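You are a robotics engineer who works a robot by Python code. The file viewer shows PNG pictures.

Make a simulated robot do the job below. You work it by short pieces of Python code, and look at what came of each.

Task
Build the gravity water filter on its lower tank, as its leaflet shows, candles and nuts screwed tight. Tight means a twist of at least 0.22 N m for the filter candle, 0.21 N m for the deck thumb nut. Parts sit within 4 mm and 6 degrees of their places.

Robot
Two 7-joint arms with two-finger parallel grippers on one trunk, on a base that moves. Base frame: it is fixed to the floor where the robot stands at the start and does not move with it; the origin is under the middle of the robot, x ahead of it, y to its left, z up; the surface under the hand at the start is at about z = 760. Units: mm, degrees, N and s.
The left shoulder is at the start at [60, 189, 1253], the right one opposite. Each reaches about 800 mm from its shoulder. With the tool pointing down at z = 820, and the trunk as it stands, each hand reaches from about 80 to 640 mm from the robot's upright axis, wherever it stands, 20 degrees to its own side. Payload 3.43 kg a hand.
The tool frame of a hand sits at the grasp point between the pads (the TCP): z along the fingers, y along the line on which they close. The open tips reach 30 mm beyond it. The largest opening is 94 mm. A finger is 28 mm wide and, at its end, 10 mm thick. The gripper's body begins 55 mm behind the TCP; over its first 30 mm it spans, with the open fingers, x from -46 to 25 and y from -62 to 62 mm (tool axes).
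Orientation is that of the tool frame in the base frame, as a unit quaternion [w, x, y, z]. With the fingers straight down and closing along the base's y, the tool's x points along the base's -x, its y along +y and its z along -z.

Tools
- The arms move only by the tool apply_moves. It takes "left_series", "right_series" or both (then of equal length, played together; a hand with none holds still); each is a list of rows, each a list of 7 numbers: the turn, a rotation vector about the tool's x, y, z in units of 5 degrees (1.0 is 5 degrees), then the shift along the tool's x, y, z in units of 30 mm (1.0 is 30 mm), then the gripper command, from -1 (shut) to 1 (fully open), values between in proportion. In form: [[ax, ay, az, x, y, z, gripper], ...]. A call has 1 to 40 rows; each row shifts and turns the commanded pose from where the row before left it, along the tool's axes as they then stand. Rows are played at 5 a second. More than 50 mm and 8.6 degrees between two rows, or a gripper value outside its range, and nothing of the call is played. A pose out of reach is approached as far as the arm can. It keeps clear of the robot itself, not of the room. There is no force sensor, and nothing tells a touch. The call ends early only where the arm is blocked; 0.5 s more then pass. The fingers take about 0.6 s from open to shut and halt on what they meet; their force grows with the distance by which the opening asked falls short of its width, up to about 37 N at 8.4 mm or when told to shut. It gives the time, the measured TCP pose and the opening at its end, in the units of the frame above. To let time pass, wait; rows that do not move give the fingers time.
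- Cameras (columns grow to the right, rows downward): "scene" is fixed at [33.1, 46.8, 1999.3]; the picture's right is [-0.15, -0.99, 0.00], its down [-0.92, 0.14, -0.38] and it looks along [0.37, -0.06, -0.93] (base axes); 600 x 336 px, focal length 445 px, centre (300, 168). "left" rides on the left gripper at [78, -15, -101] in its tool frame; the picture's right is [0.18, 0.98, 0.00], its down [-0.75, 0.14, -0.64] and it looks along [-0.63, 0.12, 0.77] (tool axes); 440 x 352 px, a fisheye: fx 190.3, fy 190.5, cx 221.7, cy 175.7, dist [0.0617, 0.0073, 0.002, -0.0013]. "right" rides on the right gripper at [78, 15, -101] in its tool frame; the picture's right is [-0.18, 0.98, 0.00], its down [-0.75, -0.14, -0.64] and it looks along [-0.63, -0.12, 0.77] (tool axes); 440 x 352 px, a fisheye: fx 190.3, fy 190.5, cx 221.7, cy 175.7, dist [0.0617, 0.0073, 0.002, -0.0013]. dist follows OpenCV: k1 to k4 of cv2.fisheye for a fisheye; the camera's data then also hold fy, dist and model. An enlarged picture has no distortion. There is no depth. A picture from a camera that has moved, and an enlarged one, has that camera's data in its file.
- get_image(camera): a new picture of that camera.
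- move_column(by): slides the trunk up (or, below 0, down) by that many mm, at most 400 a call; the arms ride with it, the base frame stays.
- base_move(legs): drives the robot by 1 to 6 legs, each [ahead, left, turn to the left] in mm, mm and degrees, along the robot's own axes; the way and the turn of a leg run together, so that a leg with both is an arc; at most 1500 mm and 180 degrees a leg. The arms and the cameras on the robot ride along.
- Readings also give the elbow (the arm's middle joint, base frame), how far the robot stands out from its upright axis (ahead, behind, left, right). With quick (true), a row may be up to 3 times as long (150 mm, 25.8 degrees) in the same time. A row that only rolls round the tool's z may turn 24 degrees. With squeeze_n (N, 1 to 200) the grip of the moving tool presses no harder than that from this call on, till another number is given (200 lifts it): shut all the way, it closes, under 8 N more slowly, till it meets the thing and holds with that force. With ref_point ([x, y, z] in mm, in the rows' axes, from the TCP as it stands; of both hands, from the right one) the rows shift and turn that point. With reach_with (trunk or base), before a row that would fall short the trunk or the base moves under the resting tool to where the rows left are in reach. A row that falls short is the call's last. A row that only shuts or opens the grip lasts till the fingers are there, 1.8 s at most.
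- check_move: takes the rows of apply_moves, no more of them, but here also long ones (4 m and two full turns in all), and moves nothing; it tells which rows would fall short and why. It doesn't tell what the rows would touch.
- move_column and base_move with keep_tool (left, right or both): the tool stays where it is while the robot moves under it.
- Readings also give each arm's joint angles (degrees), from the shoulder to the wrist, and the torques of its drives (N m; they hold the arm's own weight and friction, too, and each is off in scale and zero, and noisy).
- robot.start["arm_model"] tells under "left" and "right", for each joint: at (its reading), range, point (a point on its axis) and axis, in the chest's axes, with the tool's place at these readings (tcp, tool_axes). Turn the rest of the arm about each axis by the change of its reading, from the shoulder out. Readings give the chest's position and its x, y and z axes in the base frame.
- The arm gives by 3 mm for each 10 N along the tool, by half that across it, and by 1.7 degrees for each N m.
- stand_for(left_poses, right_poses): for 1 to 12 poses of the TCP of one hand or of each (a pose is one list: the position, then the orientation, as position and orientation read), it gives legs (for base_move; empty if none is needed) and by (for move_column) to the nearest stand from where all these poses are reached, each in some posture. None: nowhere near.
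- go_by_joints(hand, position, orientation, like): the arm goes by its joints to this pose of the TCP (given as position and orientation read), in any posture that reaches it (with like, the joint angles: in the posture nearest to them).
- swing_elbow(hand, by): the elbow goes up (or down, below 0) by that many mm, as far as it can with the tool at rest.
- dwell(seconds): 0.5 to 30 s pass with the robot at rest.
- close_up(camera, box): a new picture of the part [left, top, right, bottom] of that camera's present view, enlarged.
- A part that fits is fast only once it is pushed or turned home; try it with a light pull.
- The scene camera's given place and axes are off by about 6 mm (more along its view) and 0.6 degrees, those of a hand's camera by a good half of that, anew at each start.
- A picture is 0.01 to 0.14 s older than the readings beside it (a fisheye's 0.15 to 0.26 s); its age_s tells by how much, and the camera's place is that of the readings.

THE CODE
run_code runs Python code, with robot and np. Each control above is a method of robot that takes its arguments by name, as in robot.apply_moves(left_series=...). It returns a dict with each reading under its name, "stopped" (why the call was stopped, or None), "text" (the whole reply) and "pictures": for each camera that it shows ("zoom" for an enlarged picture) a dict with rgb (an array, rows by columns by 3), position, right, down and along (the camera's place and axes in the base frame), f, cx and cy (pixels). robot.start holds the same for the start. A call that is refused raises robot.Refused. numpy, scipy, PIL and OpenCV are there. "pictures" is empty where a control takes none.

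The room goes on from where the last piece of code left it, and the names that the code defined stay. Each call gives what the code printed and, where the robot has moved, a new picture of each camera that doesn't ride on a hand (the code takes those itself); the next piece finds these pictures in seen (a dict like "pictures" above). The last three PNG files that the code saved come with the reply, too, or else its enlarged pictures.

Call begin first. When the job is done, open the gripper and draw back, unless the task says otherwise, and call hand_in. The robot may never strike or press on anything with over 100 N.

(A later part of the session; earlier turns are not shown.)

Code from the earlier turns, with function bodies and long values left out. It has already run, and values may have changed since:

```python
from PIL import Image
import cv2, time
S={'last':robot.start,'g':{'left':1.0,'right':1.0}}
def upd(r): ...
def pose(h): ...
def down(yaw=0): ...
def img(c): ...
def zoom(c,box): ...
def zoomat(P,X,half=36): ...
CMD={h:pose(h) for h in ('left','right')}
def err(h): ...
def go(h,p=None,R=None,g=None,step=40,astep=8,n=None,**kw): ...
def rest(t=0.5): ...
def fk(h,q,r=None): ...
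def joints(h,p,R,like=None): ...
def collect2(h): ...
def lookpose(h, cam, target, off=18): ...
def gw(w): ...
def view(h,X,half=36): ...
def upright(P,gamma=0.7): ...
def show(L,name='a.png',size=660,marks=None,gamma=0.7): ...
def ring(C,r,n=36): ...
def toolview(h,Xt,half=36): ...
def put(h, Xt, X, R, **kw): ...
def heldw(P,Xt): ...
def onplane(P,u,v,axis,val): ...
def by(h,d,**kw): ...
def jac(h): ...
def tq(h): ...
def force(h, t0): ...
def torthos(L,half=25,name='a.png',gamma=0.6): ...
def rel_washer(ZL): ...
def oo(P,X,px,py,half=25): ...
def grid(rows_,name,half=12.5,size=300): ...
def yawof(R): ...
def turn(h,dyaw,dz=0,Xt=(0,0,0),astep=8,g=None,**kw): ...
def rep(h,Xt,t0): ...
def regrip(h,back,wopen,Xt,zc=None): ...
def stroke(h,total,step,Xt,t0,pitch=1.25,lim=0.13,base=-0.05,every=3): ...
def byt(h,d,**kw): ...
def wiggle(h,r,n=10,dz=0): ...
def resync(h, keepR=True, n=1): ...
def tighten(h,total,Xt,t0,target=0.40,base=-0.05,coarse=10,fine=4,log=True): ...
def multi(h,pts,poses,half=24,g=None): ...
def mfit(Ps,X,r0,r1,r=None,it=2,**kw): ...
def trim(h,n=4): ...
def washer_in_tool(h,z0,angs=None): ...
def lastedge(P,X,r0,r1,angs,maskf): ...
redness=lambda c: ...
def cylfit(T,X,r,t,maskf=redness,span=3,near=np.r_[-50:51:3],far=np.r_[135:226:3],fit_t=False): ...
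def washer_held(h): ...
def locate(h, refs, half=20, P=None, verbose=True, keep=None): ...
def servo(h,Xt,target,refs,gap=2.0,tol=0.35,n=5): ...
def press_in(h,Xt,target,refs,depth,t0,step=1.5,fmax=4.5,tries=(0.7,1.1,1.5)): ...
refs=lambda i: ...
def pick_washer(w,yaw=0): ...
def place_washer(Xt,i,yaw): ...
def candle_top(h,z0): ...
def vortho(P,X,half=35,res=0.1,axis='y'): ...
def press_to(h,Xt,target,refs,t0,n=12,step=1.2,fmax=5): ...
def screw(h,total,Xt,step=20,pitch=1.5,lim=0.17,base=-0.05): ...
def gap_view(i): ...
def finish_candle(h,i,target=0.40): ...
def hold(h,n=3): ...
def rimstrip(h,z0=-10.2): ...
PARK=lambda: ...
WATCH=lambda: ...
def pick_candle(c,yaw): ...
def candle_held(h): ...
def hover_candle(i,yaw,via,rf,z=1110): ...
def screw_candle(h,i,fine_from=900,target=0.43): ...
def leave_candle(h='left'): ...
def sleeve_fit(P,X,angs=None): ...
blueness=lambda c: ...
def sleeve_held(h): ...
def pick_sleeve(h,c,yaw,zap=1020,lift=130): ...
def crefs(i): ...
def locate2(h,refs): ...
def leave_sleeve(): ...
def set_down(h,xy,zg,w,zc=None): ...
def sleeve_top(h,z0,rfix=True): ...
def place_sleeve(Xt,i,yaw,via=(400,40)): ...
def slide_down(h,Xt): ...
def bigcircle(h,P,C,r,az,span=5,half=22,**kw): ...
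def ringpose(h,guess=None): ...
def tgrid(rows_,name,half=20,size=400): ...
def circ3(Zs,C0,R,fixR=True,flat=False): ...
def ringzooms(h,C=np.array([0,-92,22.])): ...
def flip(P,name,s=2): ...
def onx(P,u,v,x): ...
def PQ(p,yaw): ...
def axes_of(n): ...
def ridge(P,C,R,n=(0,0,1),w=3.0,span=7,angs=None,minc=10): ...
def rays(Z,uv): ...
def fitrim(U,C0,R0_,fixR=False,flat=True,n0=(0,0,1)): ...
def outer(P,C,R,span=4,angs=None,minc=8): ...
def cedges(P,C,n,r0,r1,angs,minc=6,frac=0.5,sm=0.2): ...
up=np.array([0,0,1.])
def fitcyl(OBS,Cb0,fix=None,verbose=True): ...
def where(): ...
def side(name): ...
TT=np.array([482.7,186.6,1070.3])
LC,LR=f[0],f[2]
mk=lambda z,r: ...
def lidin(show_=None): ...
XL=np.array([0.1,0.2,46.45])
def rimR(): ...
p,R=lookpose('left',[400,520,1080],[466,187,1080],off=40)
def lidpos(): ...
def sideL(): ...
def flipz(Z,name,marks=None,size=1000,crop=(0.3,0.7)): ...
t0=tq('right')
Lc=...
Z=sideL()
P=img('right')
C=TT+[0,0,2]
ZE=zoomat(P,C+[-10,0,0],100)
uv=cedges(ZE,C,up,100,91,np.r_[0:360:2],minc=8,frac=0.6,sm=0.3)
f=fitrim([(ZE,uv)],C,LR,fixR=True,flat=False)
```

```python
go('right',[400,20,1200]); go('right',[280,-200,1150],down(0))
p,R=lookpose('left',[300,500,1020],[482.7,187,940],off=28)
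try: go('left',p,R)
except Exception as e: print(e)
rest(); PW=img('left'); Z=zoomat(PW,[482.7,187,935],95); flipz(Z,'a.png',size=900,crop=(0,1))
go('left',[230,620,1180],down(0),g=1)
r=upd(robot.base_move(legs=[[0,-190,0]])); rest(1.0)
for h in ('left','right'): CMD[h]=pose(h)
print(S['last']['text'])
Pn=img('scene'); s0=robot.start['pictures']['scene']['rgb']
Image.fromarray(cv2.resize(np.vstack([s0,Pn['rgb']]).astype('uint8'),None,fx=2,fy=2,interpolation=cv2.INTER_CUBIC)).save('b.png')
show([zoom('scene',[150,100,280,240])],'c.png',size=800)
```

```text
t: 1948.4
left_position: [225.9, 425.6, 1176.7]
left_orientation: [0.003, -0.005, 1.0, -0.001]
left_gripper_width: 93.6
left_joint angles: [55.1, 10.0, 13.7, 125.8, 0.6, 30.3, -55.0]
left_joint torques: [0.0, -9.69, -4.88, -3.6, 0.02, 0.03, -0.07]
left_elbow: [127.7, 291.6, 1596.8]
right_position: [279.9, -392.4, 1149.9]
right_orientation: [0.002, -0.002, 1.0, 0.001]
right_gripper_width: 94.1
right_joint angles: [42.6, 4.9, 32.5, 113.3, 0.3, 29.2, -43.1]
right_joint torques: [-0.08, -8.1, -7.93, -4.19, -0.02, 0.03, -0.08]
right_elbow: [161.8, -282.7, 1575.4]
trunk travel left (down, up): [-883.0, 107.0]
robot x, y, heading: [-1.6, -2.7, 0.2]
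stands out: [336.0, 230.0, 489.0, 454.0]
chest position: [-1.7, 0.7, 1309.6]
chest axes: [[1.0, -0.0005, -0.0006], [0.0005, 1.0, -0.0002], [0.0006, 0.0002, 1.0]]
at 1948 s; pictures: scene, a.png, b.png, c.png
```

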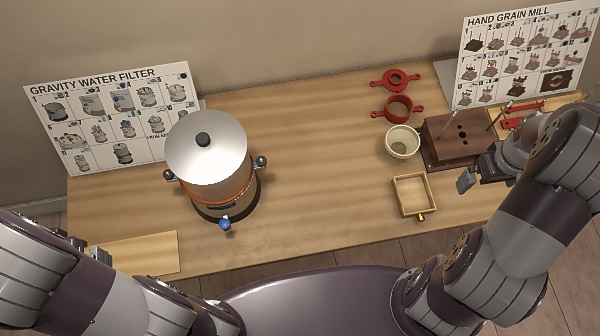

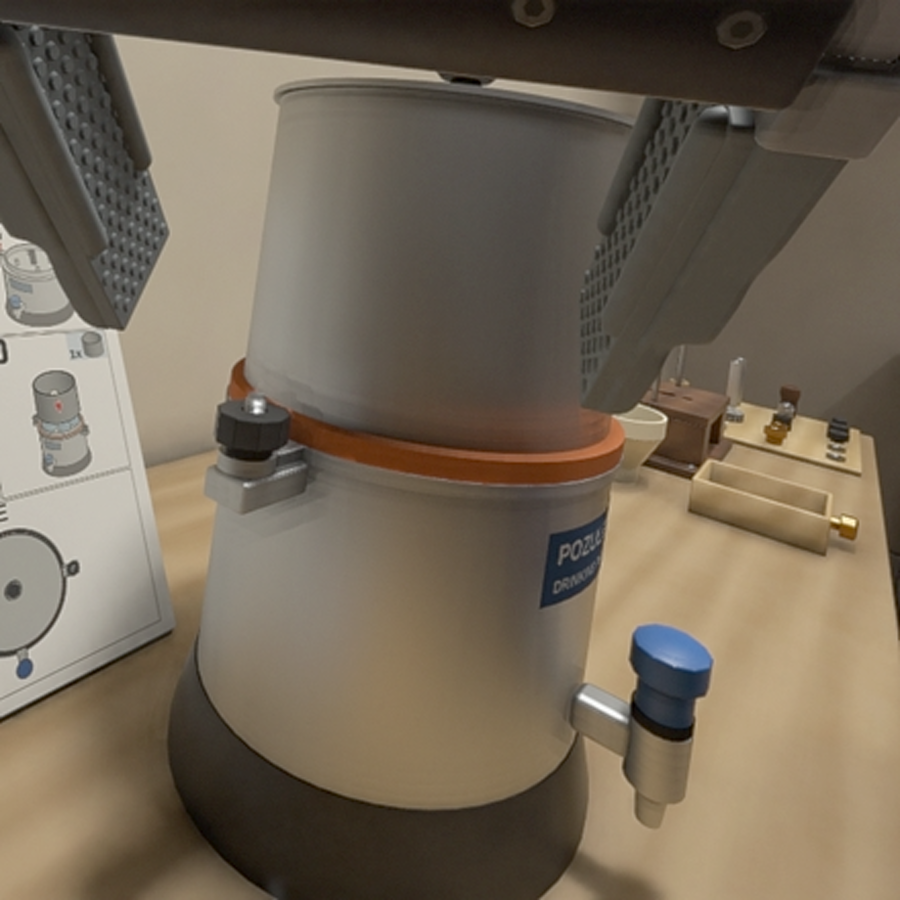

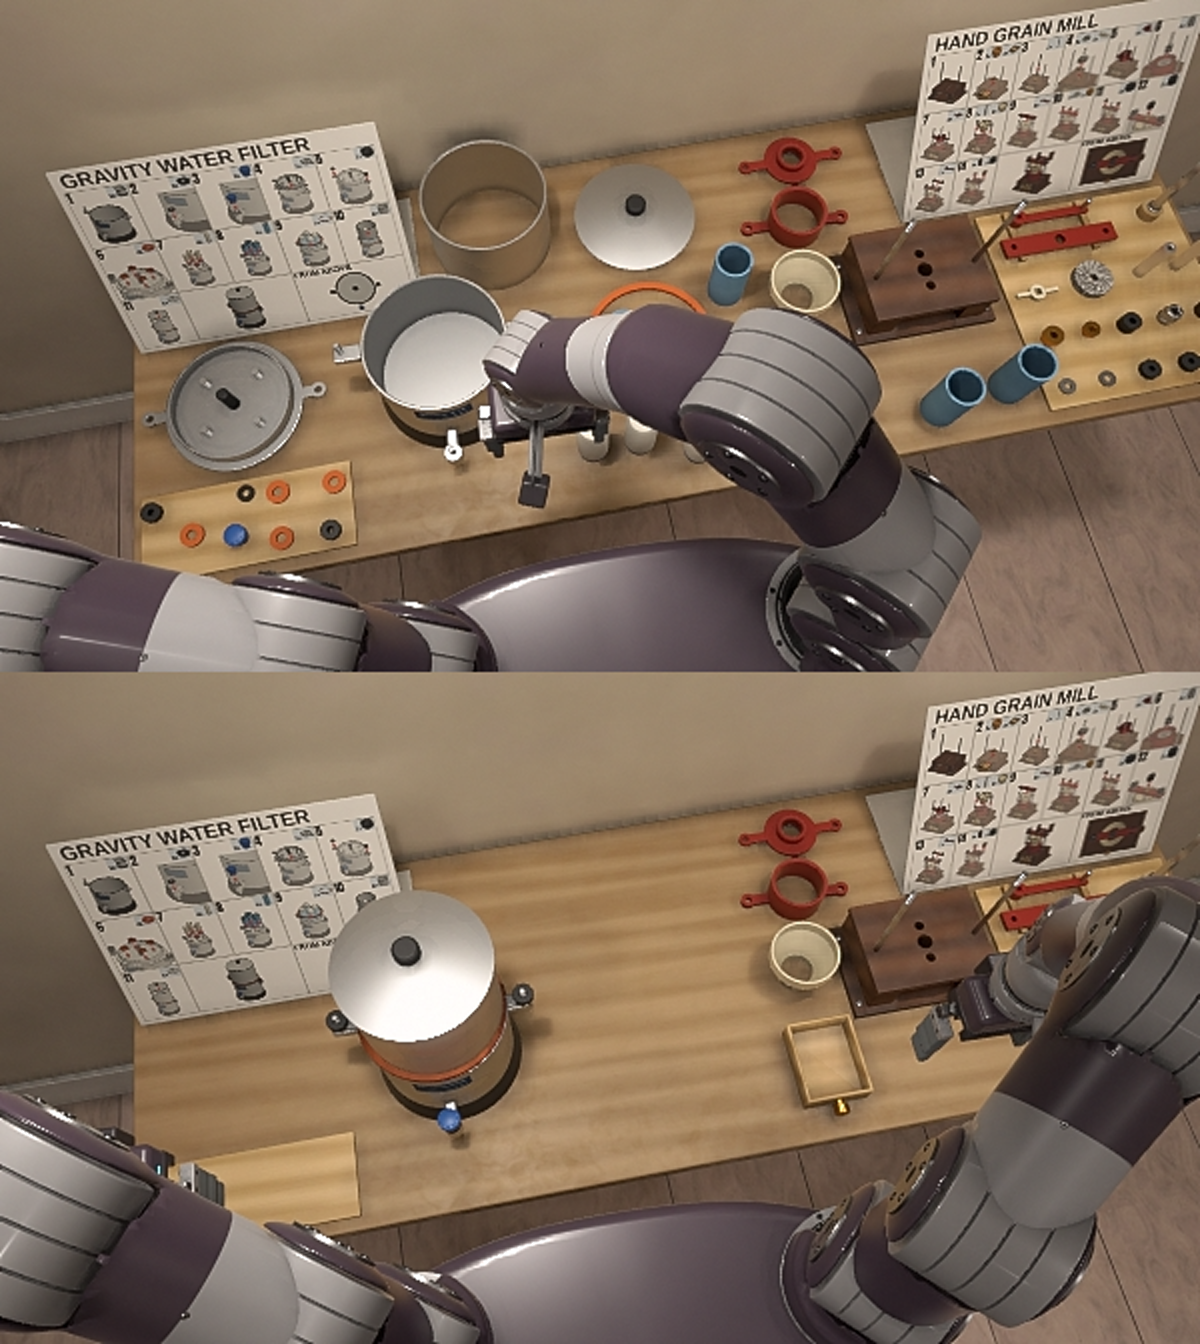

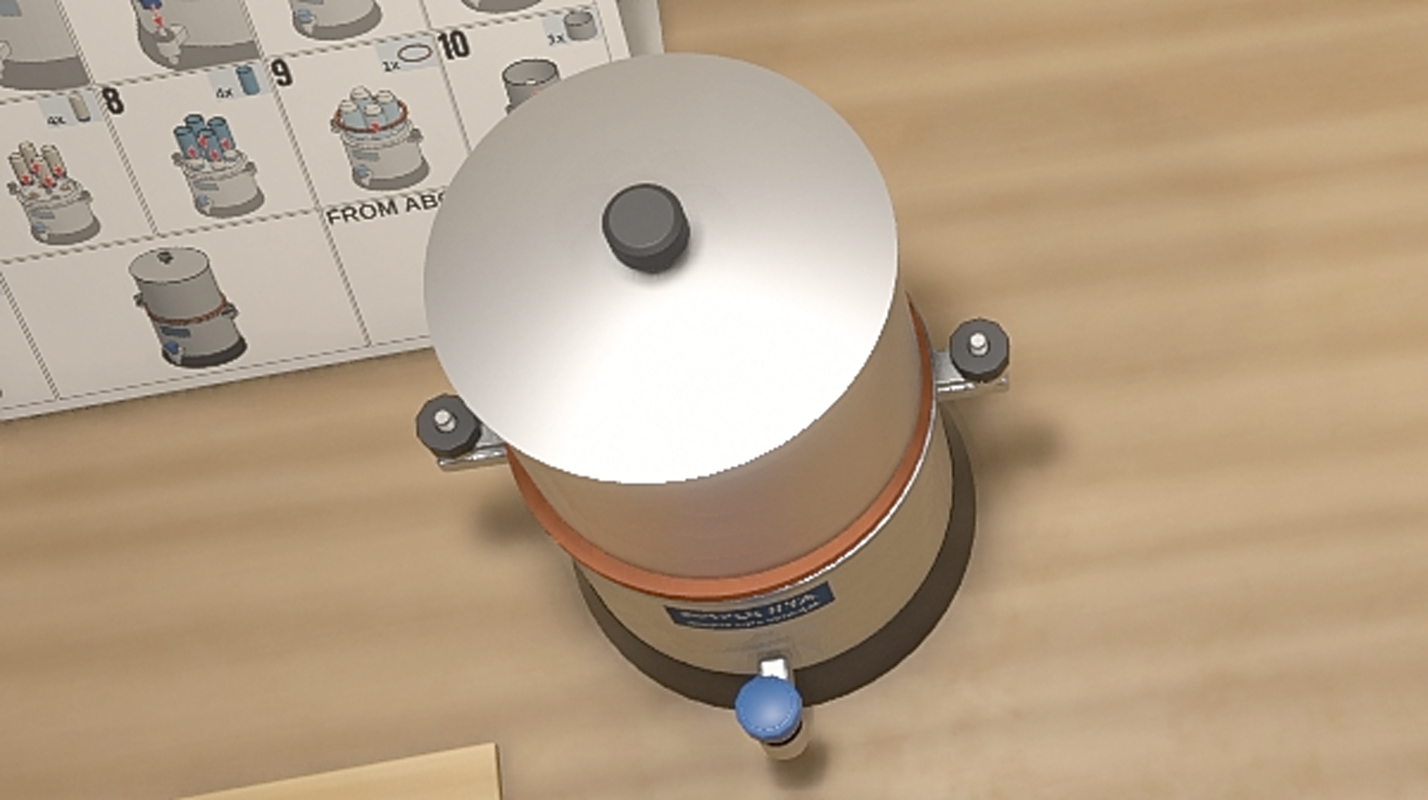

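Request:
hand_in()

```text
Handed in.
```

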